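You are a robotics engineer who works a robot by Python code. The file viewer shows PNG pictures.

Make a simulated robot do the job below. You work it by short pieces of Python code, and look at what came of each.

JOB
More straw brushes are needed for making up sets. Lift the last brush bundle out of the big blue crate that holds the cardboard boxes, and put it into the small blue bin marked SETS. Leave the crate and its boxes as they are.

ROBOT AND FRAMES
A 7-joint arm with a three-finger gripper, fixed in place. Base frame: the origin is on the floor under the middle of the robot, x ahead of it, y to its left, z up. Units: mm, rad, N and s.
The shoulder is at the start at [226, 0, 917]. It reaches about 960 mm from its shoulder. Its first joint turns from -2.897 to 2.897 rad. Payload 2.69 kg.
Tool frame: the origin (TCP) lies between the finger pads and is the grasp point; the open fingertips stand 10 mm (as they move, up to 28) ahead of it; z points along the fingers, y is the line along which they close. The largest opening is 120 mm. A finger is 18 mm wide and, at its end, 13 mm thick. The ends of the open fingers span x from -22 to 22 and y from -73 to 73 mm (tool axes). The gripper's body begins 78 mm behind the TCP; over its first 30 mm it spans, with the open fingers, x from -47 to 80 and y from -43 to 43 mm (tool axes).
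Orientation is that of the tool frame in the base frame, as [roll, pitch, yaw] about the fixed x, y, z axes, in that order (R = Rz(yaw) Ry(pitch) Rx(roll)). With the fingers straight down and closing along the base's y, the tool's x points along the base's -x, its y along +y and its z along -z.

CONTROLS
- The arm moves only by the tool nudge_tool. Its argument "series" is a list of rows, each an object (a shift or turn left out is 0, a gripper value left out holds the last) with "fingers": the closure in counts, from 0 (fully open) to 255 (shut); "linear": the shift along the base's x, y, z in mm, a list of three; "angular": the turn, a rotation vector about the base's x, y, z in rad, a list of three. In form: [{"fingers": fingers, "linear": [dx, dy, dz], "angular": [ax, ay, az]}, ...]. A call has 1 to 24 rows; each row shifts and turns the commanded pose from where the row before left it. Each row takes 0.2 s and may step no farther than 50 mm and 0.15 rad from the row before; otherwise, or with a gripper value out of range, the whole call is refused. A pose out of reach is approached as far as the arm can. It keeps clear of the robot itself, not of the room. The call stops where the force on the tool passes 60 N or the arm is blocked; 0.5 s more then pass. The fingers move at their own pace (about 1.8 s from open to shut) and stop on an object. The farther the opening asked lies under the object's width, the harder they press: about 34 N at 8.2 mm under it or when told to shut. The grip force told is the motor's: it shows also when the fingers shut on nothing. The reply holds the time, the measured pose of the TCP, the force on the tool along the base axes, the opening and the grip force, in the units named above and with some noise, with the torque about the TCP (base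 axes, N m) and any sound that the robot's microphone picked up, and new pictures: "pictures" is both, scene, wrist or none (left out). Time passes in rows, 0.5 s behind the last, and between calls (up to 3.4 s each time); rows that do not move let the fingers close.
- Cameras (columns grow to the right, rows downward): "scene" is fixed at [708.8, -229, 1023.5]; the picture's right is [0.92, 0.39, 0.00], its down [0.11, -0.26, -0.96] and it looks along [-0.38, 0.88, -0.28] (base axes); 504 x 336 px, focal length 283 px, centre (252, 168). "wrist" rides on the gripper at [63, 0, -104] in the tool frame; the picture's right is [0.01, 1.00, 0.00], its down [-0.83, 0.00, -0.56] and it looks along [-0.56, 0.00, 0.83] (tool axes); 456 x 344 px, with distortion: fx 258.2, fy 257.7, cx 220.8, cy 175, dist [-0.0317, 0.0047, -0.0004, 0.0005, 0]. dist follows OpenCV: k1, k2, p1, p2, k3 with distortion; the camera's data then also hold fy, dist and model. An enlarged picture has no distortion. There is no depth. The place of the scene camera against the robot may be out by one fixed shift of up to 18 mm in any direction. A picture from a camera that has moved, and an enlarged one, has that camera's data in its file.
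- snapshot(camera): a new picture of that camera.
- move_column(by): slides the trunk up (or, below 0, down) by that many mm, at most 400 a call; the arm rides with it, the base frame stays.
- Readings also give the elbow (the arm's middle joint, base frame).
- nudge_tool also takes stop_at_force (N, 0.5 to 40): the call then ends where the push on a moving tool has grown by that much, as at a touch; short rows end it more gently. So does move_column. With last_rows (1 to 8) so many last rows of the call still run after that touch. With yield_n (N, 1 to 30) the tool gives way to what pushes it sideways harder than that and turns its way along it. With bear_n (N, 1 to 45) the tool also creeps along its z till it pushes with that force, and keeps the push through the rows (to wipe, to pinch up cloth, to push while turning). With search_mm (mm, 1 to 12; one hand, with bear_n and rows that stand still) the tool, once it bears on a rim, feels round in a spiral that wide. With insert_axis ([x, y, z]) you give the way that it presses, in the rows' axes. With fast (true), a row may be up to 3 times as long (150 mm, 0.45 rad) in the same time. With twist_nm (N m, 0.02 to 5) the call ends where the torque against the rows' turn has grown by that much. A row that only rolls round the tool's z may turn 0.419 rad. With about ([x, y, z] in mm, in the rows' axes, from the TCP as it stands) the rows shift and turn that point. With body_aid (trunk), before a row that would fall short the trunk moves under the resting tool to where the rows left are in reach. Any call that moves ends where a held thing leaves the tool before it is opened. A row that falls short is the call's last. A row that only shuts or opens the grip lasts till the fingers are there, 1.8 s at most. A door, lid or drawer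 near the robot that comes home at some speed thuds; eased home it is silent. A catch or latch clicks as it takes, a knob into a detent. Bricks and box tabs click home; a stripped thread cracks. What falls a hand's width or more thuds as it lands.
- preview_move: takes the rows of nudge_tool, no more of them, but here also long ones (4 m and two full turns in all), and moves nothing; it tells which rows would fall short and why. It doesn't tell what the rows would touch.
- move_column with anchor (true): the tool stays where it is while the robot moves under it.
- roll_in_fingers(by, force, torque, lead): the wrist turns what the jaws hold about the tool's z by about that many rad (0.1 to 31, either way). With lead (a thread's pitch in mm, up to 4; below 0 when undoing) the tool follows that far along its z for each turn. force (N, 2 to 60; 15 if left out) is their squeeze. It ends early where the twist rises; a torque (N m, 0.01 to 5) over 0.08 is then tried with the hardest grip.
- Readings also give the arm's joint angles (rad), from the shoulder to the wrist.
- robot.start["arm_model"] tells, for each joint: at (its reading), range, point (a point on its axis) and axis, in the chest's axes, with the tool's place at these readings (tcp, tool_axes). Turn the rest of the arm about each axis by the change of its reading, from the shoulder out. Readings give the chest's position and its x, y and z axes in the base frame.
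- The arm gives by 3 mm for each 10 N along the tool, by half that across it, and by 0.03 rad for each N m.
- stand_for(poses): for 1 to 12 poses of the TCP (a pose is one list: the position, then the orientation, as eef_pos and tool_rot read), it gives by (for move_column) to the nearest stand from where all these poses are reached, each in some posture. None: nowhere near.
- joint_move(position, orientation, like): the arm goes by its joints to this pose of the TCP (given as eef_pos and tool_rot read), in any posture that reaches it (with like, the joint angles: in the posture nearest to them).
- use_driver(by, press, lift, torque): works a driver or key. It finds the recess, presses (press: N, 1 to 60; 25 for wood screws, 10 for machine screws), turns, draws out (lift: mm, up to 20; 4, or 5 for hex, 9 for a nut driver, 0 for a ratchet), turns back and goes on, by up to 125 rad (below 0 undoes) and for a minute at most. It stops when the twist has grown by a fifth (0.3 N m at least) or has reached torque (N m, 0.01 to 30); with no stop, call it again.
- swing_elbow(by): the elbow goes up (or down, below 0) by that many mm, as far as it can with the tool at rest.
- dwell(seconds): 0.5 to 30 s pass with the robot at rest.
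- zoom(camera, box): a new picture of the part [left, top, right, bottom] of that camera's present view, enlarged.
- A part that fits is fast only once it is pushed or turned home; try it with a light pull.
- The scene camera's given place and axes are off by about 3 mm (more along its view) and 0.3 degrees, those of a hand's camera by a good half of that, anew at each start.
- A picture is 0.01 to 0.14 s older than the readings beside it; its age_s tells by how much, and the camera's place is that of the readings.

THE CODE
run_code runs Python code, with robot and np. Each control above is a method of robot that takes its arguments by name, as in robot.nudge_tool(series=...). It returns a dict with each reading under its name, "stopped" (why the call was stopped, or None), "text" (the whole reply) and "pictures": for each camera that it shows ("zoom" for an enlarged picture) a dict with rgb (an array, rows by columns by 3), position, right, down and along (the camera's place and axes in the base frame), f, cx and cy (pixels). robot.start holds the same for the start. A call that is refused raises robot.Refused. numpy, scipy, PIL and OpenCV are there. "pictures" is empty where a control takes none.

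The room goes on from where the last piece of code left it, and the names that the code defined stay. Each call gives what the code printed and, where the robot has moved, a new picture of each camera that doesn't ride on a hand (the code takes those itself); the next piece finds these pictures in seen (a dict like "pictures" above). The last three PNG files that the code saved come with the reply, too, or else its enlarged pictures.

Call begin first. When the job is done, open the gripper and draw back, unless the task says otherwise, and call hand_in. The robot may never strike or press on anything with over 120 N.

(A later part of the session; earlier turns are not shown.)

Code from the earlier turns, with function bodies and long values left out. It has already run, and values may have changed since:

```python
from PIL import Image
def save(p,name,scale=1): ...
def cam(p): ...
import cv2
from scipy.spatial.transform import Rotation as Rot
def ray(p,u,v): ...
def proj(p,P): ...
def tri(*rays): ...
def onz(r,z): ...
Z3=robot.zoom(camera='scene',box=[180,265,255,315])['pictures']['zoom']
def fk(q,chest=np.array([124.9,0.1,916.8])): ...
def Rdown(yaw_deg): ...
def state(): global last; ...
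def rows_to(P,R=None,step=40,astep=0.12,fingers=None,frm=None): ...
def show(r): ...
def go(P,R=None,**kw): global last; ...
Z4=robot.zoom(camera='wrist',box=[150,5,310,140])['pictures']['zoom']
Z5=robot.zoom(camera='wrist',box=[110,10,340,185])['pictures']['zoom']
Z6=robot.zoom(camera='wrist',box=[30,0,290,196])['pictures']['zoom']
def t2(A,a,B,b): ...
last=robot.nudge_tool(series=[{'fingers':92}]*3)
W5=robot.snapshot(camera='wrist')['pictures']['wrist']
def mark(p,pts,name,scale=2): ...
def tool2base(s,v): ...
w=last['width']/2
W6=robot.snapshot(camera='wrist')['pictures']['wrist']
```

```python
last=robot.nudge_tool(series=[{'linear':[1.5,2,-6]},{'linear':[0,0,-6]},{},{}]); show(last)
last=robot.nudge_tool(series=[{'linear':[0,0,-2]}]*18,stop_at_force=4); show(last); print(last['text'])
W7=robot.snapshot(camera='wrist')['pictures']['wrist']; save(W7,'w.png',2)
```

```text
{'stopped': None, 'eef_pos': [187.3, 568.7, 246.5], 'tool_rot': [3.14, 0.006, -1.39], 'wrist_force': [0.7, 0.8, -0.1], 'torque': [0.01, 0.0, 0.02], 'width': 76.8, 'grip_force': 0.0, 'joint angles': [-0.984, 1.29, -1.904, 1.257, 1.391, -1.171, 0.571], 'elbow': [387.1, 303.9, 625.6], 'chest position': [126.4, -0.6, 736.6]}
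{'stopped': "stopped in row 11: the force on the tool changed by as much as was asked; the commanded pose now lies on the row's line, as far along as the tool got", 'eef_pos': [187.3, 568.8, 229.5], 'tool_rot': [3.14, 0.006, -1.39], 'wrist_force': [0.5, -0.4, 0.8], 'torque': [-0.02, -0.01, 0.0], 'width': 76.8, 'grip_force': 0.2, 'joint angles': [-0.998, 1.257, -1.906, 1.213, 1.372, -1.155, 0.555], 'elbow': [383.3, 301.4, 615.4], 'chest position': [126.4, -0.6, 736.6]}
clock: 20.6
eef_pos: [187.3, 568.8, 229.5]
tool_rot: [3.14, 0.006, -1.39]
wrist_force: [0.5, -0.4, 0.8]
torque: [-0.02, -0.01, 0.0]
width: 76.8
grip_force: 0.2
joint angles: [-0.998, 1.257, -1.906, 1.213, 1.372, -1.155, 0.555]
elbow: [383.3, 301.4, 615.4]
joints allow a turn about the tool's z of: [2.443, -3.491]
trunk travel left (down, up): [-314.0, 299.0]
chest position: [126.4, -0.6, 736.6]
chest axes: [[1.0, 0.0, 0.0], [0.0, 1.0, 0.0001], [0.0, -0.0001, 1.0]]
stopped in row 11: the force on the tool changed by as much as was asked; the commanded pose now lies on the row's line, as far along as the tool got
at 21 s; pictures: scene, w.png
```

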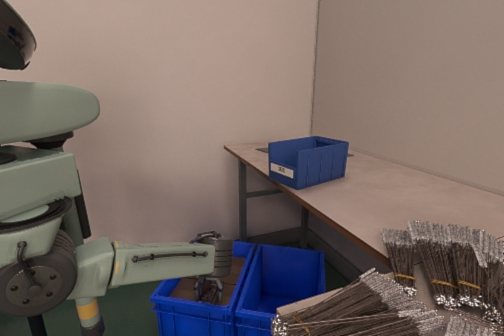

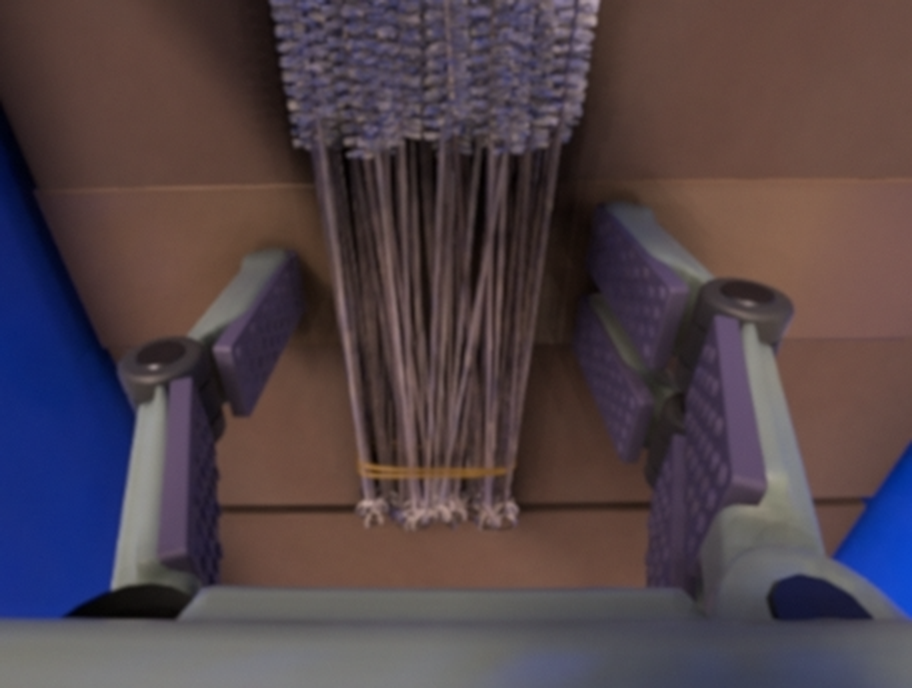

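```python
last=robot.nudge_tool(series=[{'linear':[0.5,0,4.5]},{},{}]); show(last)
last=robot.nudge_tool(series=[{'fingers':125},{},{}]); show(last)
last=robot.nudge_tool(series=[{'fingers':148},{},{}]); show(last)
W8=robot.snapshot(camera='wrist')['pictures']['wrist']; save(W8,'w.png',2)
```

```text
{'stopped': None, 'eef_pos': [188.9, 568.2, 233.1], 'tool_rot': [3.138, 0.006, -1.39], 'wrist_force': [0.4, 0.7, 0.2], 'torque': [-0.02, -0.02, 0.0], 'width': 76.8, 'grip_force': 0.0, 'joint angles': [-0.988, 1.262, -1.902, 1.227, 1.372, -1.161, 0.557], 'elbow': [385.4, 301.5, 618.7], 'chest position': [126.4, -0.6, 736.6]}
{'stopped': None, 'eef_pos': [188.9, 568.2, 233.1], 'tool_rot': [3.138, 0.006, -1.39], 'wrist_force': [-0.7, -0.8, -0.4], 'torque': [-0.03, 0.0, -0.02], 'width': 61.9, 'grip_force': 0.1, 'joint angles': [-0.99, 1.262, -1.902, 1.227, 1.372, -1.161, 0.557], 'elbow': [385.4, 301.5, 618.7], 'chest position': [126.4, -0.6, 736.6]}
{'stopped': None, 'eef_pos': [188.9, 568.2, 233.2], 'tool_rot': [3.14, 0.006, -1.39], 'wrist_force': [0.3, 0.0, -0.5], 'torque': [0.01, -0.02, -0.03], 'width': 53.3, 'grip_force': 7.2, 'joint angles': [-0.99, 1.262, -1.902, 1.227, 1.372, -1.161, 0.557], 'elbow': [385.4, 301.5, 618.7], 'chest position': [126.4, -0.6, 736.6]}
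at 23 s; pictures: scene, w.png
```

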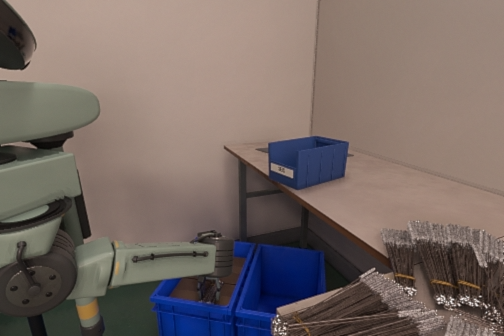

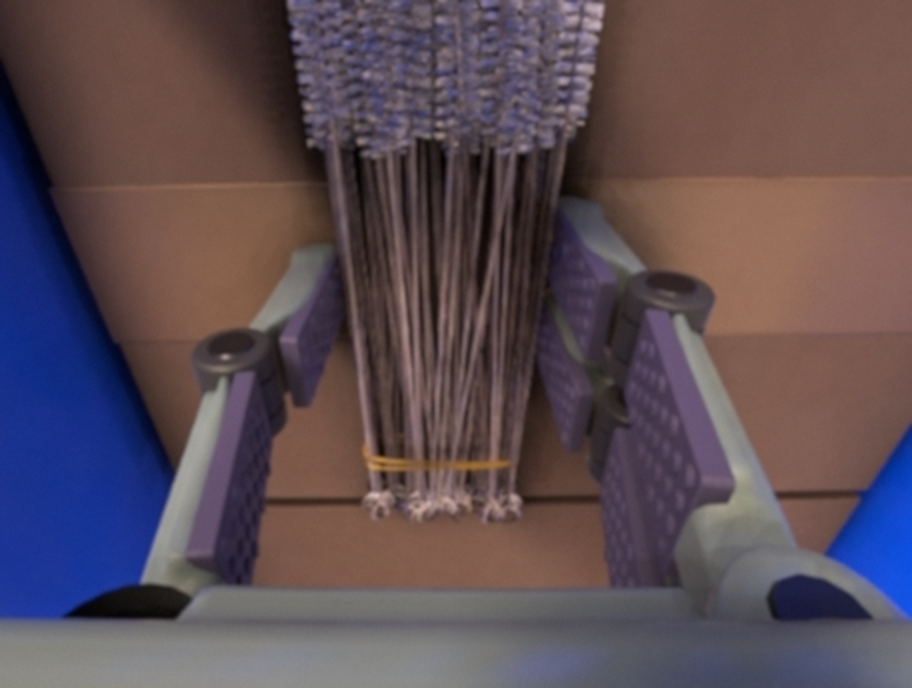

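```python
last=robot.nudge_tool(series=[{'fingers':160},{},{}]); show(last)
f0=robot.dwell(seconds=1.0); print(f0['wrist_force'],f0['torque'],f0['width'],f0['grip_force'])
last=robot.nudge_tool(series=[{'linear':[0,0,3]}]*2+[{'linear':[0,0,6]}]*4); show(last)
last=robot.dwell(seconds=1.5); show(last)
W9=robot.snapshot(camera='wrist')['pictures']['wrist']; save(W9,'w.png',2)
```

```text
{'stopped': None, 'eef_pos': [188.8, 568.2, 233.2], 'tool_rot': [3.14, 0.006, -1.39], 'wrist_force': [0.2, -0.1, 0.1], 'torque': [-0.02, 0.0, -0.01], 'width': 53.3, 'grip_force': 32.4, 'joint angles': [-0.99, 1.264, -1.902, 1.229, 1.372, -1.161, 0.557], 'elbow': [385.4, 301.5, 618.7], 'chest position': [126.4, -0.6, 736.6]}
[-1.0, 0.2, 0.4] [0.0, 0.03, -0.03] 53.3 31.9
{'stopped': None, 'eef_pos': [189.3, 569.6, 264.5], 'tool_rot': [3.14, 0.007, -1.39], 'wrist_force': [0.7, 0.4, -0.5], 'torque': [0.0, 0.01, 0.0], 'width': 53.3, 'grip_force': 31.9, 'joint angles': [-0.963, 1.302, -1.871, 1.293, 1.381, -1.211, 0.579], 'elbow': [395.4, 302.3, 631.3], 'chest position': [126.4, -0.5, 736.6]}
{'stopped': None, 'eef_pos': [189.3, 569.7, 264.6], 'tool_rot': [3.14, 0.006, -1.39], 'wrist_force': [-0.1, -0.3, -0.3], 'torque': [0.02, 0.02, 0.0], 'width': 53.3, 'grip_force': 32.0, 'joint angles': [-0.963, 1.302, -1.871, 1.292, 1.381, -1.211, 0.578], 'elbow': [395.4, 302.3, 631.3], 'chest position': [126.4, -0.6, 736.6]}
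at 29 s; pictures: scene, w.png
```

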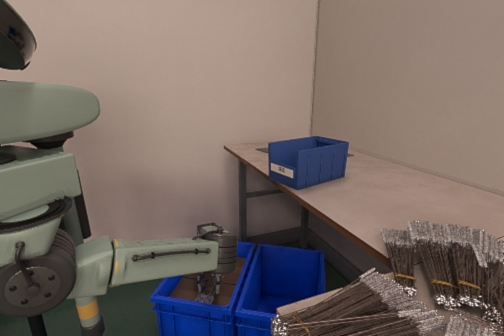

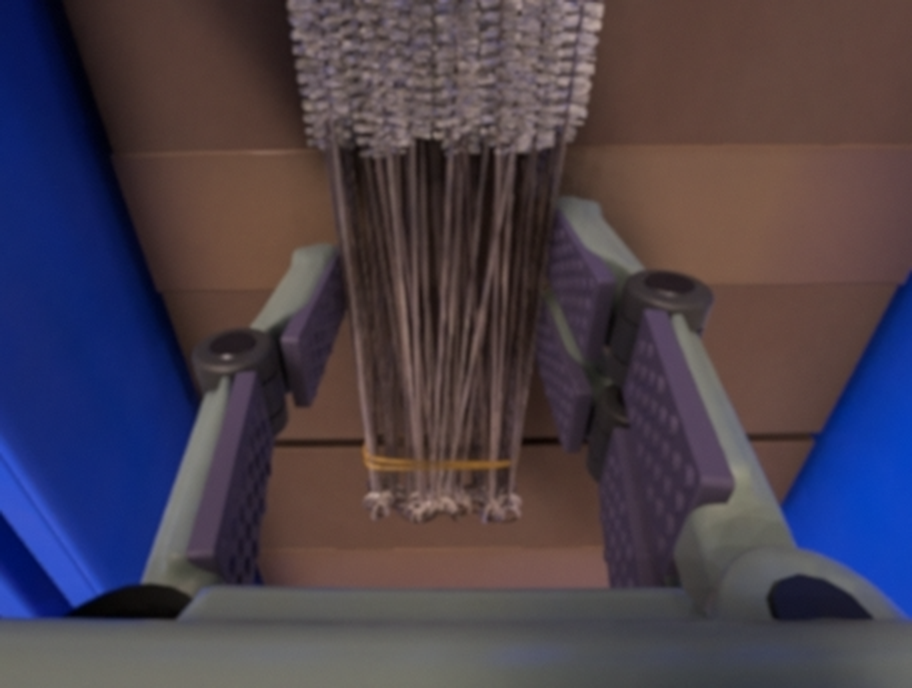

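```python
go([186,585,280],None,step=10)
go([186,585,380],None,step=20)
go([190,520,450],None,step=25)
W=robot.snapshot(camera='wrist')['pictures']['wrist']; save(W,'w.png',2)
```

```text
{'stopped': None, 'eef_pos': [184.9, 584.5, 279.5], 'tool_rot': [3.138, 0.006, -1.39], 'wrist_force': [0.3, 0.4, -1.1], 'torque': [0.03, -0.01, 0.0], 'width': 53.3, 'grip_force': 32.1, 'joint angles': [-0.997, 1.33, -1.855, 1.246, 1.424, -1.225, 0.55], 'elbow': [381.4, 309.8, 641.6], 'chest position': [126.4, -0.6, 736.1]}
{'stopped': None, 'eef_pos': [187.6, 584.1, 380.2], 'tool_rot': [3.14, 0.006, -1.39], 'wrist_force': [0.6, -0.5, -2.0], 'torque': [0.0, -0.02, -0.01], 'width': 53.3, 'grip_force': 32.4, 'joint angles': [-0.935, 1.452, -1.754, 1.393, 1.484, -1.365, 0.597], 'elbow': [411.3, 308.3, 691.4], 'chest position': [125.3, -0.3, 740.1]}
{'stopped': None, 'eef_pos': [190.1, 521.3, 450.6], 'tool_rot': [3.14, 0.007, -1.39], 'wrist_force': [-0.3, -0.2, -1.4], 'torque': [-0.01, 0.02, 0.01], 'width': 53.3, 'grip_force': 32.4, 'joint angles': [-0.787, 1.562, -1.703, 1.714, 1.541, -1.436, 0.752], 'elbow': [453.9, 281.1, 734.6], 'chest position': [125.7, 0.2, 742.4]}
at 33 s; pictures: scene, w.png
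```

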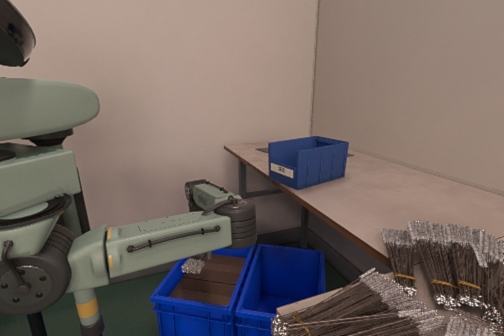

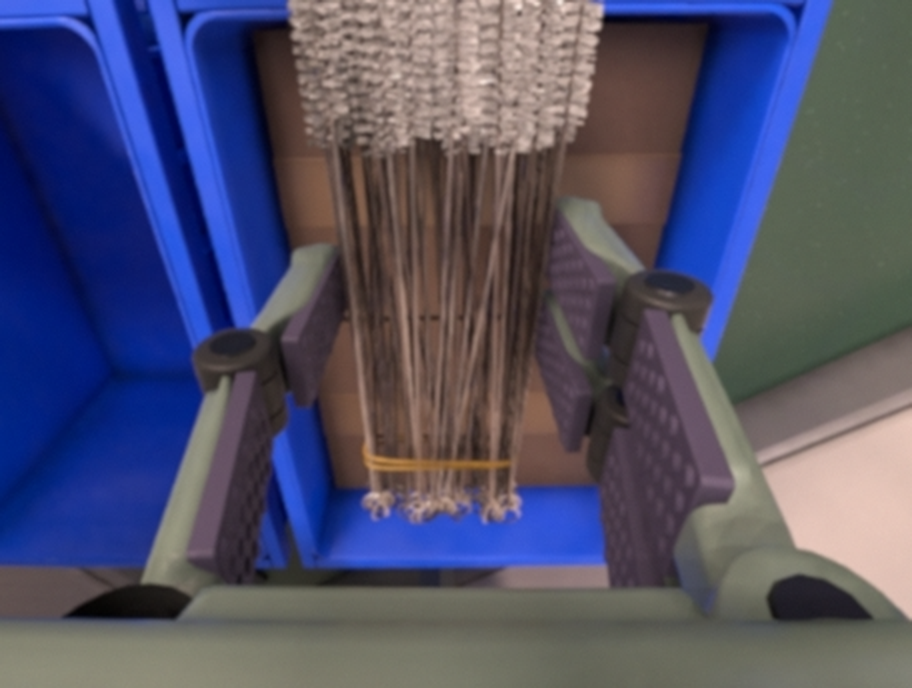

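```python
def Rlean(yaw,lean):  # fingers lean away from the camera side (outward)
    return Rdown(yaw)*Rot.from_euler('y',-np.radians(lean))
ax=np.array([np.cos(np.radians(58.2)),np.sin(np.radians(58.2)),0]); BC=np.array([519,697.5,0])
print(Rlean(238.2,15).apply([0,0,1]))
for off in (0,-10,-25):
  for lean in (0,5,8,10,12,15,18,22):
    R=Rlean(238.2,lean); e=R.as_euler('xyz').tolist()
    res=[]
    for zs in ([748],[748,900]):
        try: r=robot.stand_for(poses=[(BC+ax*off+[0,0,z]).tolist()+e for z in zs]); res.append(r.get('by'))
        except robot.Refused as ex: res.append(str(ex))
    wr=BC+ax*off+[0,0,748]-235.4*R.apply([0,0,1])
    print(off,lean,res,'wrist r',round(np.hypot(wr[0]-226,wr[1])),round(wr[2]))
```

```text
[ 0.136  0.22  -0.966]
0 0 [None, None] wrist r 757 983
0 5 [None, None] wrist r 736 983
0 8 [None, None] wrist r 724 981
0 10 [None, None] wrist r 716 980
0 12 [None, None] wrist r 708 978
0 15 [None, None] wrist r 696 975
0 18 [200.0, None] wrist r 685 972
0 22 [200.0, None] wrist r 670 966
-10 0 [None, None] wrist r 747 983
-10 5 [None, None] wrist r 726 983
-10 8 [None, None] wrist r 714 981
-10 10 [None, None] wrist r 706 980
-10 12 [None, None] wrist r 698 978
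-10 15 [None, None] wrist r 687 975
-10 18 [200.0, None] wrist r 675 972
-10 22 [200.0, 200.0] wrist r 660 966
-25 0 [None, None] wrist r 732 983
-25 5 [None, None] wrist r 712 983
-25 8 [None, None] wrist r 700 981
-25 10 [None, None] wrist r 692 980
-25 12 [200.0, None] wrist r 684 978
-25 15 [200.0, None] wrist r 672 975
-25 18 [200.0, 200.0] wrist r 660 972
-25 22 [200.0, 200.0] wrist r 645 966
at 33 s; pictures: scene
```

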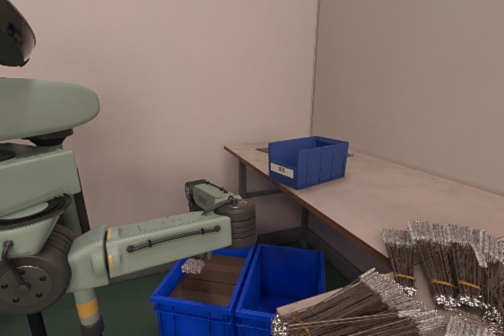

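```python
go([180,612,330],Rdown(280.7),step=20)
go([180,612,245],Rdown(280.7),step=12)
state()
last=robot.nudge_tool(series=[{'linear':[0,0,-1.5]}]*12,stop_at_force=3); show(last)
W=robot.snapshot(camera='wrist')['pictures']['wrist']; save(W,'w.png',2)
```

```text
{'stopped': None, 'eef_pos': [179.0, 612.0, 328.8], 'tool_rot': [-3.138, -0.004, -1.379], 'wrist_force': [1.2, 0.5, -0.3], 'torque': [0.04, 0.0, 0.01], 'width': 53.3, 'grip_force': 32.0, 'joint angles': [-1.049, 1.358, -1.768, 1.169, 1.445, -1.314, 0.496], 'elbow': [371.6, 319.7, 662.5], 'chest position': [126.2, -0.5, 745.1]}
{'stopped': None, 'eef_pos': [179.0, 609.8, 245.3], 'tool_rot': [-3.14, 0.007, -1.389], 'wrist_force': [0.8, 0.4, -1.7], 'torque': [0.02, 0.01, 0.0], 'width': 53.3, 'grip_force': 32.6, 'joint angles': [-1.103, 1.241, -1.794, 1.023, 1.388, -1.211, 0.443], 'elbow': [347.5, 317.3, 614.7], 'chest position': [124.4, -1.2, 736.8]}
{'stopped': "stopped in row 10: the force on the tool changed by as much as was asked; the commanded pose now lies on the row's line, as far along as the tool got", 'eef_pos': [178.8, 611.5, 233.5], 'tool_rot': [-3.141, 0.005, -1.389], 'wrist_force': [0.4, -0.2, 1.5], 'torque': [-0.15, -0.02, -0.01], 'width': 53.3, 'grip_force': 31.8, 'joint angles': [-1.119, 1.22, -1.791, 0.988, 1.381, -1.199, 0.428], 'elbow': [342.6, 316.8, 605.5], 'chest position': [124.4, -1.2, 736.7]}
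at 39 s; pictures: scene, w.png
```

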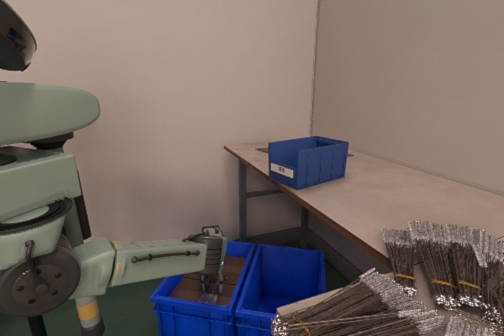

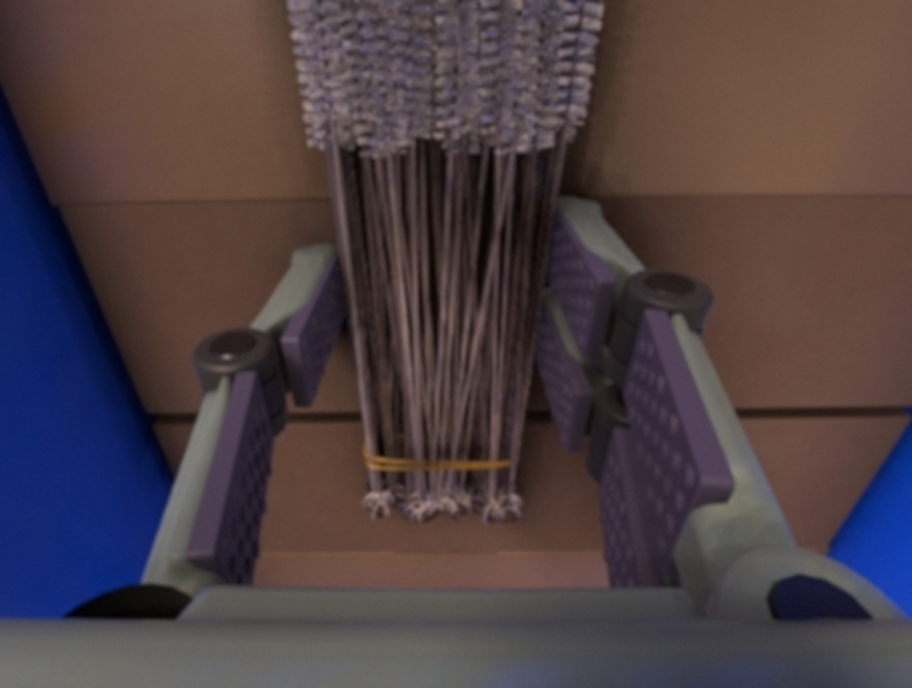

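```python
last=robot.nudge_tool(series=[{'fingers':140},{},{'fingers':92},{},{}]); show(last)
P0=np.array(last['eef_pos']); bx=np.array([np.cos(np.radians(100.5)),np.sin(np.radians(100.5)),0])
go(P0+[0,0,25],None,step=10)
go(P0-12*bx+[0,0,22],Rlean(280.5,14),astep=0.05)
state(); show(last)
W=robot.snapshot(camera='wrist')['pictures']['wrist']; save(W,'w.png',2)
Z=robot.zoom(camera='scene',box=[140,200,290,320])['pictures']['zoom']; save(Z,'z.png',2)
```

```text
{'stopped': None, 'eef_pos': [178.4, 610.7, 233.8], 'tool_rot': [-3.141, 0.005, -1.389], 'wrist_force': [0.5, 0.7, -0.8], 'torque': [0.02, -0.01, -0.04], 'width': 76.2, 'grip_force': 0.0, 'joint angles': [-1.115, 1.22, -1.791, 0.995, 1.379, -1.199, 0.429], 'elbow': [341.8, 316.1, 607.8], 'chest position': [124.4, -1.2, 736.7]}
{'stopped': None, 'eef_pos': [177.7, 610.9, 260.2], 'tool_rot': [-3.141, 0.007, -1.389], 'wrist_force': [-0.5, 1.1, 0.1], 'torque': [0.03, 0.03, -0.02], 'width': 76.2, 'grip_force': 0.1, 'joint angles': [-1.089, 1.253, -1.772, 1.058, 1.379, -1.243, 0.456], 'elbow': [354.2, 318.6, 616.5], 'chest position': [124.4, -1.2, 736.7]}
{'stopped': None, 'eef_pos': [181.0, 599.9, 252.8], 'tool_rot': [3.138, 0.233, -1.38], 'wrist_force': [-0.6, -0.5, -0.4], 'torque': [-0.01, 0.01, 0.01], 'width': 76.2, 'grip_force': 0.1, 'joint angles': [-0.902, 1.248, -1.862, 1.37, 1.145, -1.044, 0.67], 'elbow': [409.5, 291.7, 609.2], 'chest position': [125.9, -0.0, 733.7]}
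{'stopped': None, 'eef_pos': [181.0, 600.0, 253.1], 'tool_rot': [3.139, 0.233, -1.384], 'wrist_force': [0.3, 0.4, 0.8], 'torque': [-0.02, 0.02, -0.02], 'width': 76.2, 'grip_force': 0.2, 'joint angles': [-0.902, 1.25, -1.861, 1.37, 1.145, -1.045, 0.67], 'elbow': [409.5, 291.7, 609.2], 'chest position': [125.9, -0.0, 733.6]}
at 44 s; pictures: scene, w.png, z.png
```

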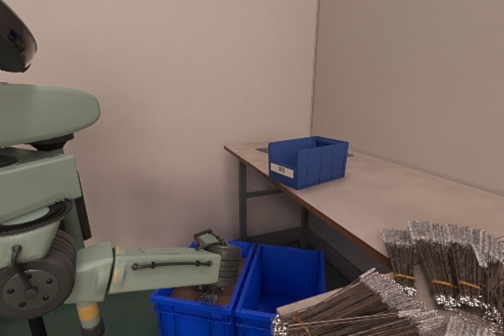

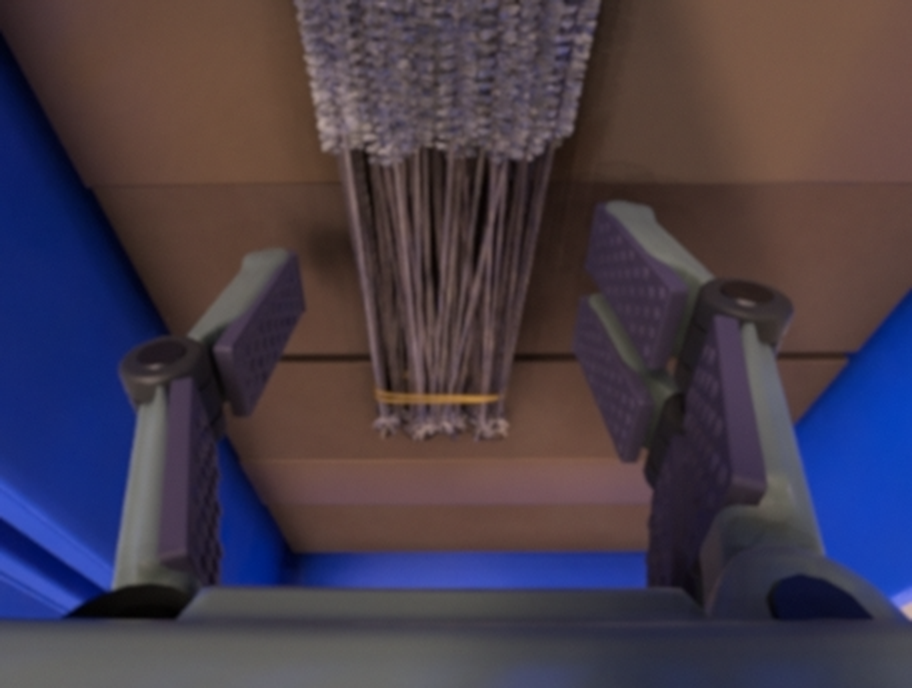

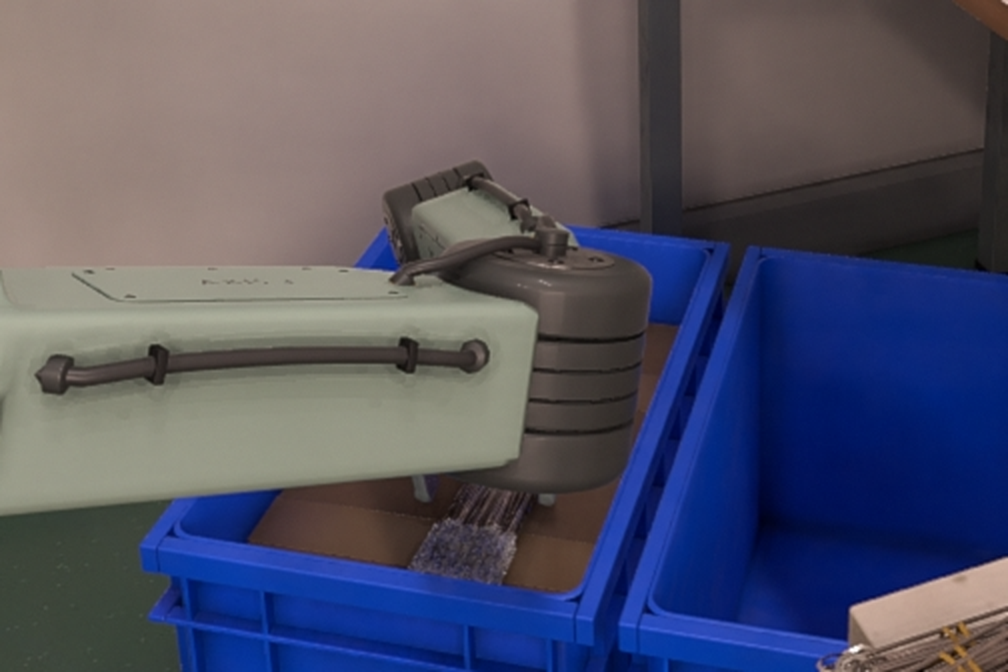

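```python
last=robot.nudge_tool(series=[{'linear':[0,-2,-5]},{},{}]); show(last)
last=robot.nudge_tool(series=[{'linear':[0,0,-1.5]}]*14,stop_at_force=3); show(last)
zt=last['eef_pos'][2]
last=robot.nudge_tool(series=[{'linear':[0,0,4]},{},{}]); show(last)
last=robot.nudge_tool(series=[{'fingers':125},{},{}]); show(last)
last=robot.nudge_tool(series=[{'fingers':148},{},{}]); show(last)
W=robot.snapshot(camera='wrist')['pictures']['wrist']; save(W,'w.png',2)
```

```text
{'stopped': None, 'eef_pos': [181.6, 598.7, 248.1], 'tool_rot': [3.14, 0.234, -1.38], 'wrist_force': [-0.6, 1.0, 0.5], 'torque': [0.01, -0.01, -0.03], 'width': 76.2, 'grip_force': 0.1, 'joint angles': [-0.904, 1.241, -1.864, 1.363, 1.14, -1.04, 0.668], 'elbow': [408.2, 287.1, 607.2], 'chest position': [125.9, -0.0, 733.6]}
{'stopped': "stopped in row 13: the force on the tool changed by as much as was asked; the commanded pose now lies on the row's line, as far along as the tool got", 'eef_pos': [182.1, 598.6, 234.9], 'tool_rot': [3.138, 0.234, -1.38], 'wrist_force': [0.3, -0.1, 0.6], 'torque': [0.0, 0.02, -0.03], 'width': 76.2, 'grip_force': 0.0, 'joint angles': [-0.913, 1.216, -1.878, 1.33, 1.131, -1.012, 0.658], 'elbow': [402.4, 282.9, 602.3], 'chest position': [125.3, -0.0, 736.2]}
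{'stopped': None, 'eef_pos': [181.6, 597.5, 237.2], 'tool_rot': [3.138, 0.234, -1.38], 'wrist_force': [0.4, 0.5, -0.2], 'torque': [-0.02, 0.0, 0.0], 'width': 76.2, 'grip_force': 0.1, 'joint angles': [-0.909, 1.222, -1.874, 1.342, 1.129, -1.019, 0.663], 'elbow': [406.0, 283.1, 604.0], 'chest position': [125.3, -0.0, 736.2]}
{'stopped': None, 'eef_pos': [181.6, 597.5, 237.2], 'tool_rot': [3.14, 0.234, -1.38], 'wrist_force': [1.0, -0.1, -0.2], 'torque': [0.02, -0.02, -0.01], 'width': 61.7, 'grip_force': 0.1, 'joint angles': [-0.909, 1.222, -1.874, 1.342, 1.129, -1.019, 0.663], 'elbow': [406.0, 283.1, 604.0], 'chest position': [125.3, -0.0, 736.3]}
{'stopped': None, 'eef_pos': [181.5, 597.5, 237.3], 'tool_rot': [3.138, 0.234, -1.38], 'wrist_force': [0.5, -0.4, 0.0], 'torque': [0.01, 0.01, 0.01], 'width': 53.3, 'grip_force': 10.0, 'joint angles': [-0.909, 1.222, -1.874, 1.342, 1.129, -1.019, 0.663], 'elbow': [406.0, 283.1, 604.0], 'chest position': [125.3, -0.0, 736.3]}
at 50 s; pictures: scene, w.png
```

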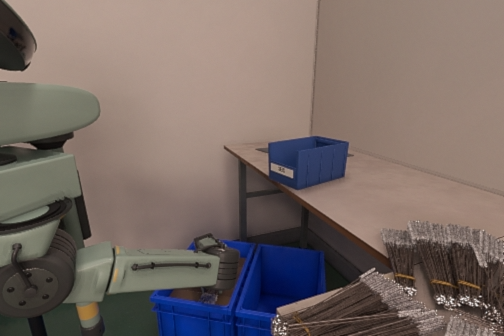

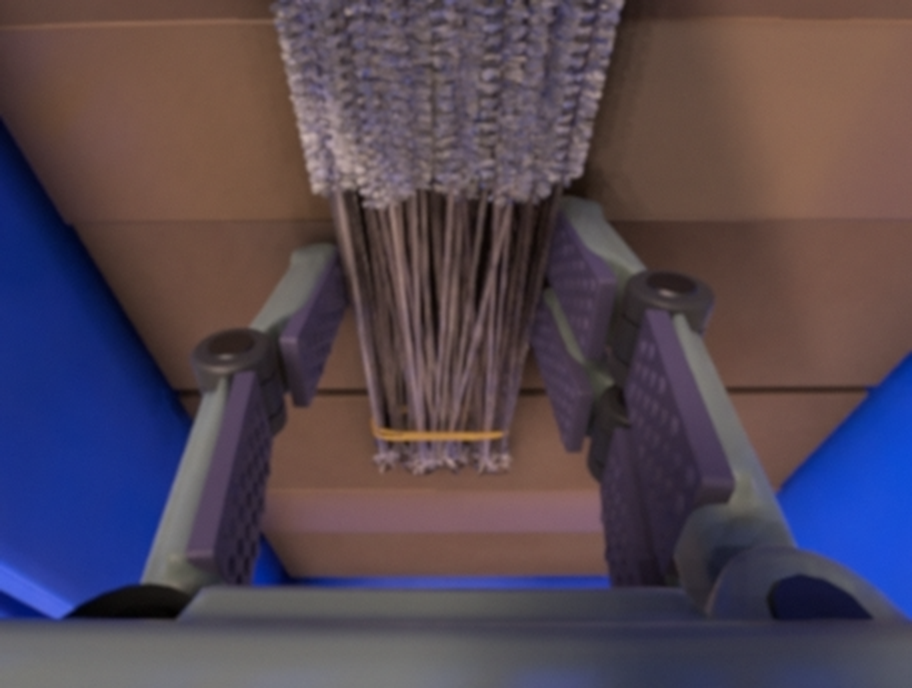

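```python
last=robot.nudge_tool(series=[{'fingers':158},{},{}]); show(last)
G=dict(last)
WG=robot.snapshot(camera='wrist')['pictures']['wrist']
last=robot.nudge_tool(series=[{'linear':[0,0,3]}]*2+[{'linear':[0,0,6]}]*4); show(last)
last=robot.dwell(seconds=1.5); show(last)
W=robot.snapshot(camera='wrist')['pictures']['wrist']; save(W,'w.png',2)
```

```text
{'stopped': None, 'eef_pos': [181.6, 597.5, 237.3], 'tool_rot': [3.138, 0.234, -1.38], 'wrist_force': [0.4, -0.2, -0.9], 'torque': [0.11, -0.03, -0.01], 'width': 53.3, 'grip_force': 29.1, 'joint angles': [-0.909, 1.222, -1.874, 1.342, 1.129, -1.019, 0.663], 'elbow': [406.0, 283.1, 604.0], 'chest position': [125.3, -0.0, 736.3]}
{'stopped': None, 'eef_pos': [182.2, 598.4, 265.0], 'tool_rot': [3.138, 0.234, -1.38], 'wrist_force': [-0.1, -0.7, -0.9], 'torque': [-0.03, 0.0, -0.02], 'width': 53.3, 'grip_force': 29.0, 'joint angles': [-0.885, 1.255, -1.847, 1.401, 1.141, -1.07, 0.675], 'elbow': [415.4, 282.5, 614.1], 'chest position': [125.3, -0.0, 736.2]}
{'stopped': None, 'eef_pos': [182.2, 598.5, 264.9], 'tool_rot': [3.138, 0.234, -1.38], 'wrist_force': [0.6, 0.2, -0.8], 'torque': [-0.06, -0.04, -0.02], 'width': 53.3, 'grip_force': 29.5, 'joint angles': [-0.885, 1.255, -1.847, 1.401, 1.141, -1.068, 0.675], 'elbow': [415.4, 282.5, 614.1], 'chest position': [125.3, -0.0, 736.3]}
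at 54 s; pictures: scene, w.png
```

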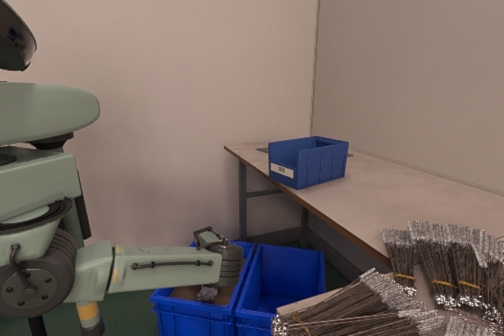

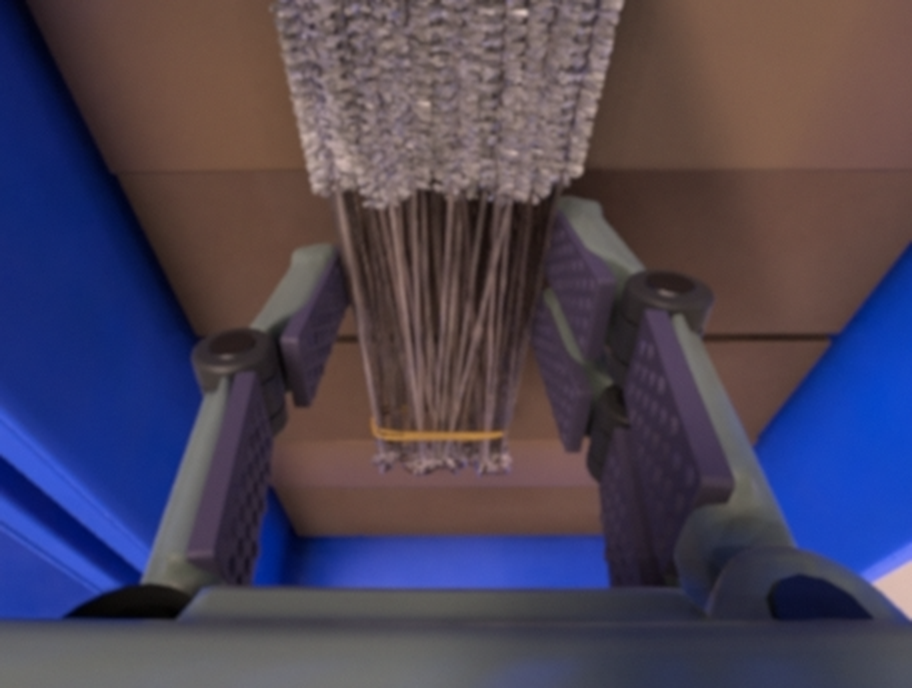

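```python
go([183,595,390],Rlean(280.7,13.4),step=20)
go([185,550,470],Rlean(280.7,13.4),step=25)
last=robot.move_column(by=250); show(last)
go([190,550,900],Rlean(270,13.4),step=25)
W=robot.snapshot(camera='wrist')['pictures']['wrist']; save(W,'w.png',2)
```

```text
{'stopped': None, 'eef_pos': [183.1, 591.8, 391.3], 'tool_rot': [3.139, 0.235, -1.391], 'wrist_force': [0.6, 1.3, -1.4], 'torque': [-0.02, -0.02, -0.02], 'width': 53.3, 'grip_force': 29.4, 'joint angles': [-0.815, 1.436, -1.726, 1.606, 1.274, -1.239, 0.73], 'elbow': [443.1, 282.1, 678.5], 'chest position': [125.0, -0.1, 733.5]}
{'stopped': None, 'eef_pos': [185.9, 553.8, 472.8], 'tool_rot': [-3.141, 0.233, -1.38], 'wrist_force': [-0.2, 0.2, -1.0], 'torque': [0.01, -0.01, -0.02], 'width': 53.3, 'grip_force': 29.7, 'joint angles': [-0.731, 1.546, -1.635, 1.801, 1.367, -1.349, 0.796], 'elbow': [469.4, 263.7, 723.2], 'chest position': [125.7, 0.4, 733.1]}
{'stopped': None, 'eef_pos': [185.5, 555.4, 721.0], 'tool_rot': [-3.141, 0.233, -1.38], 'wrist_force': [0.1, 0.3, 0.1], 'torque': [-0.06, 0.01, -0.01], 'width': 53.3, 'grip_force': 30.1, 'joint angles': [-0.731, 1.548, -1.639, 1.798, 1.368, -1.346, 0.794], 'elbow': [468.9, 266.8, 971.0], 'chest position': [125.5, 0.2, 984.7]}
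{'stopped': None, 'eef_pos': [189.9, 546.8, 899.5], 'tool_rot': [-3.14, 0.237, -1.573], 'wrist_force': [-0.4, -0.6, 0.4], 'torque': [-0.03, -0.02, -0.01], 'width': 53.3, 'grip_force': 29.1, 'joint angles': [-0.74, 1.768, -1.37, 1.761, 1.609, -1.59, 0.953], 'elbow': [462.2, 259.9, 1064.8], 'chest position': [126.3, -0.1, 988.8]}
at 63 s; pictures: scene, w.png
```

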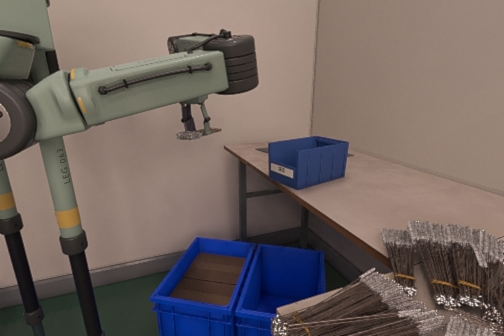

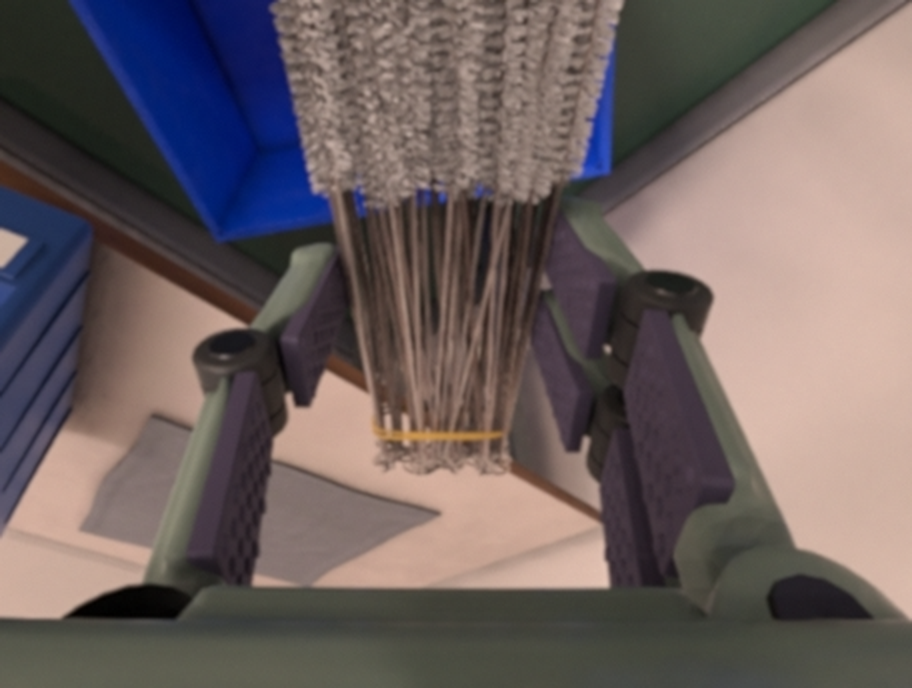

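```python
RB=Rlean(238.2,13.4)
print(robot.preview_move(series=rows_to(BC-110*ax+[0,0,910],RB,step=25))['text'])
go(BC-110*ax+[0,0,910],RB,step=25)
state(); show(last)
r1=rows_to(BC-45*ax+[0,0,850],RB,step=20)
r2=rows_to(BC-19*ax+[0,0,810],RB,step=20,frm={'eef_pos':BC-45*ax+[0,0,850],'tool_rot':RB.as_euler('xyz')})
r3=[{'linear':[0,0,-20]}]*3
print(robot.preview_move(series=r1+r2+r3)['text'])
WA=robot.snapshot(camera='wrist')['pictures']['wrist']
corn=[[520.5,561.5,843],[397.5,637.5,843],[641,756,843],[516.5,834,843]]
mark(WA,corn,'w.png')
Z=robot.zoom(camera='scene',box=[220,50,400,200])['pictures']['zoom']; save(Z,'z.png',2)
```

```text
every row is in reach
{'stopped': None, 'eef_pos': [461.2, 608.8, 912.6], 'tool_rot': [-3.134, 0.236, -2.127], 'wrist_force': [-0.3, -0.7, -1.0], 'torque': [-0.01, 0.01, -0.02], 'width': 53.3, 'grip_force': 29.2, 'joint angles': [-0.562, 1.77, -1.412, 1.286, 1.538, -1.625, 0.843], 'elbow': [502.5, 216.5, 1063.8], 'chest position': [126.1, 0.2, 984.9]}
{'stopped': None, 'eef_pos': [461.6, 608.1, 913.0], 'tool_rot': [-3.134, 0.238, -2.127], 'wrist_force': [0.2, -0.3, -1.4], 'torque': [0.01, 0.0, -0.07], 'width': 53.3, 'grip_force': 29.4, 'joint angles': [-0.56, 1.785, -1.429, 1.285, 1.557, -1.613, 0.841], 'elbow': [502.9, 214.4, 1067.2], 'chest position': [126.3, -0.3, 984.7]}
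every row is in reach
at 67 s; pictures: scene, w.png, z.png
```

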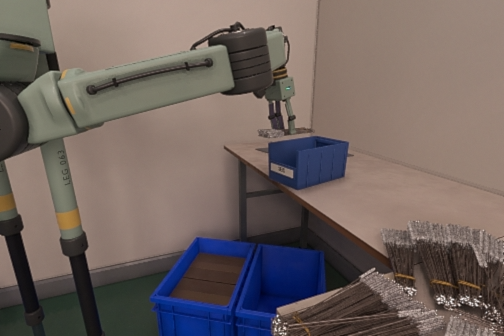

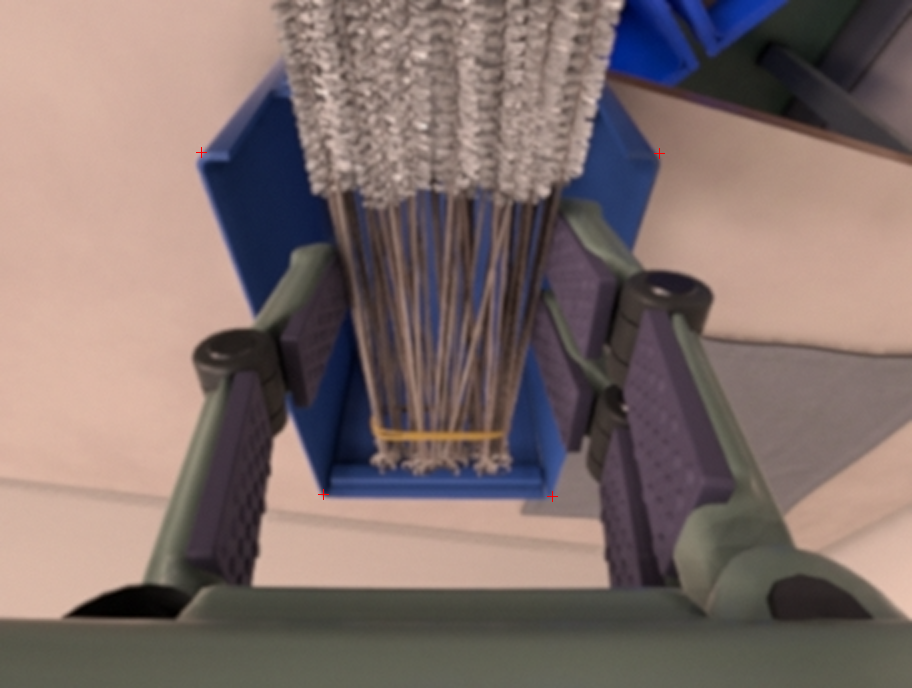

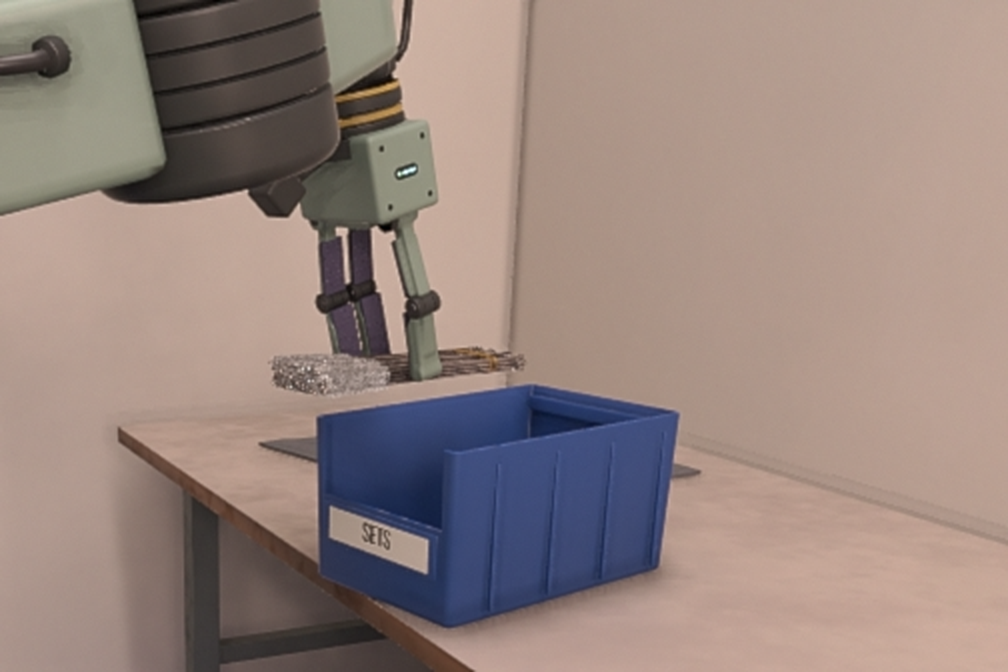

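```python
go(BC-42*ax+[0,0,895],RB,step=15)
nx=np.array([-ax[1],ax[0],0])
def sn(P): d=np.array(P)-BC; return round(d@ax,1),round(d@nx,1),round(P[2],1)
print(sn(last['eef_pos']))
go(BC-42*ax+[0,0,835],RB,step=5,stop_at_force=4)
state(); print(sn(last['eef_pos']))
WA=robot.snapshot(camera='wrist')['pictures']['wrist']
mark(WA,corn,'w.png')
Z=robot.zoom(camera='scene',box=[245,105,365,195])['pictures']['zoom']; save(Z,'z.png',2)
```

```text
{'stopped': None, 'eef_pos': [497.8, 659.6, 894.6], 'tool_rot': [3.135, 0.228, -2.12], 'wrist_force': [0.0, -0.5, -0.9], 'torque': [0.0, -0.02, -0.01], 'width': 53.3, 'grip_force': 29.6, 'joint angles': [-0.719, 1.745, -1.452, 0.934, 1.51, -1.58, 0.634], 'elbow': [468.8, 257.6, 1049.8], 'chest position': [126.2, -0.3, 984.7]}
(np.float64(-43.4), np.float64(-2.0), 894.6)
{'stopped': None, 'eef_pos': [498.4, 661.9, 833.2], 'tool_rot': [-3.141, 0.236, -2.128], 'wrist_force': [-0.4, -0.3, -1.0], 'torque': [0.0, 0.01, 0.02], 'width': 53.3, 'grip_force': 29.9, 'joint angles': [-0.696, 1.677, -1.51, 0.995, 1.478, -1.496, 0.681], 'elbow': [479.1, 257.4, 1021.4], 'chest position': [126.2, 0.0, 980.7]}
(np.float64(-41.3), np.float64(-1.0), 833.7)
at 71 s; pictures: scene, w.png, z.png
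```

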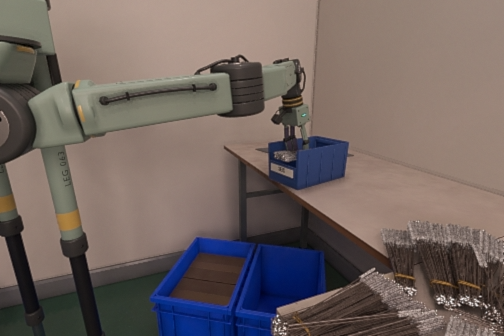

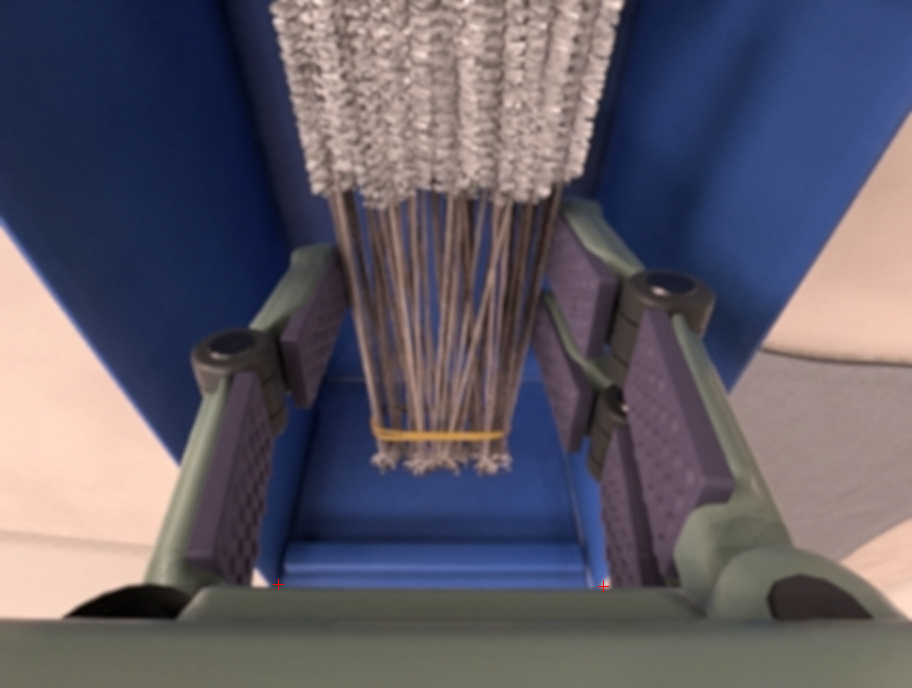

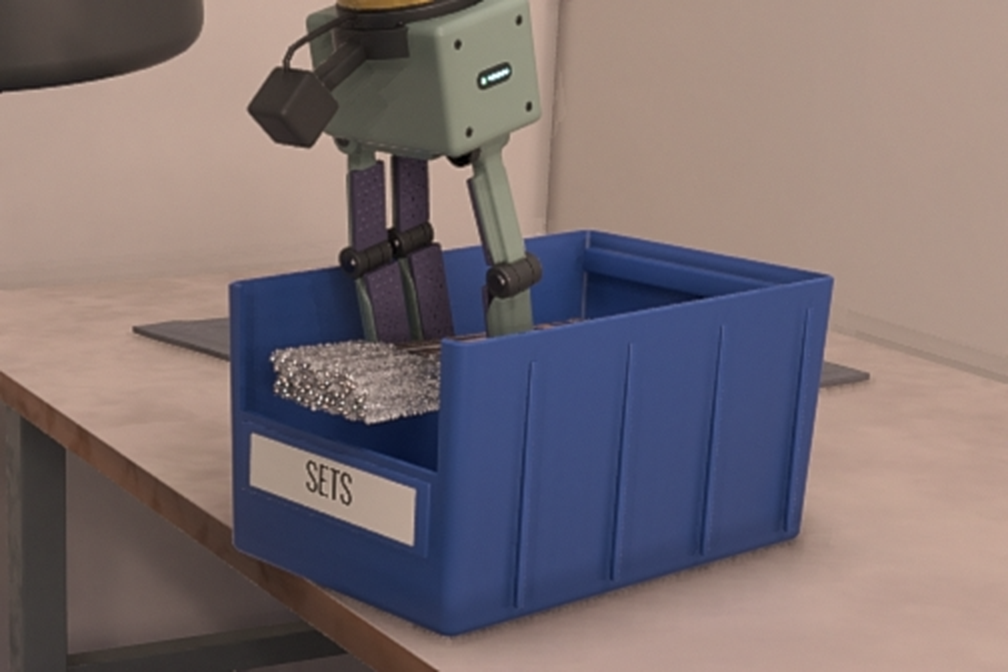

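```python
go(BC-24*ax+[0,0,828],RB,step=4,stop_at_force=4); print(sn(last['eef_pos']))
if not last['stopped']:
    go(BC-17*ax+[0,0,820],RB,step=4,stop_at_force=4); print(sn(last['eef_pos']))
if not last['stopped']:
    go(BC-17*ax+[0,0,775],RB,step=4,stop_at_force=3); print(sn(last['eef_pos']))
state(); print(sn(last['eef_pos']))
WA=robot.snapshot(camera='wrist')['pictures']['wrist']
mark(WA,corn,'w.png')
Z=robot.zoom(camera='scene',box=[245,105,365,195])['pictures']['zoom']; save(Z,'z.png',2)
```

```text
{'stopped': None, 'eef_pos': [504.3, 677.8, 827.7], 'tool_rot': [-3.141, 0.236, -2.128], 'wrist_force': [-0.5, 0.4, -0.5], 'torque': [-0.03, -0.01, 0.02], 'width': 53.3, 'grip_force': 29.9, 'joint angles': [-0.756, 1.665, -1.511, 0.876, 1.47, -1.485, 0.62], 'elbow': [462.8, 272.6, 1020.5], 'chest position': [126.1, -0.1, 980.7]}
(np.float64(-24.5), np.float64(2.1), 827.7)
{'stopped': None, 'eef_pos': [509.5, 681.5, 820.8], 'tool_rot': [-3.141, 0.236, -2.128], 'wrist_force': [-0.1, 0.2, -0.7], 'torque': [-0.03, 0.01, -0.02], 'width': 53.3, 'grip_force': 29.5, 'joint angles': [-0.773, 1.653, -1.513, 0.829, 1.461, -1.473, 0.592], 'elbow': [458.8, 278.0, 1014.5], 'chest position': [126.2, 0.0, 980.7]}
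(np.float64(-18.6), np.float64(-0.4), 820.8)
{'stopped': None, 'eef_pos': [511.1, 684.1, 775.8], 'tool_rot': [3.14, 0.233, -2.122], 'wrist_force': [0.1, -0.8, -1.1], 'torque': [-0.02, 0.01, 0.0], 'width': 53.3, 'grip_force': 29.2, 'joint angles': [-0.771, 1.623, -1.581, 0.833, 1.489, -1.405, 0.593], 'elbow': [456.5, 273.1, 993.3], 'chest position': [124.7, 0.4, 973.5]}
(np.float64(-15.6), np.float64(-0.3), 775.8)
(np.float64(-15.5), np.float64(-0.6), 775.8)
at 77 s; pictures: scene, w.png, z.png
```

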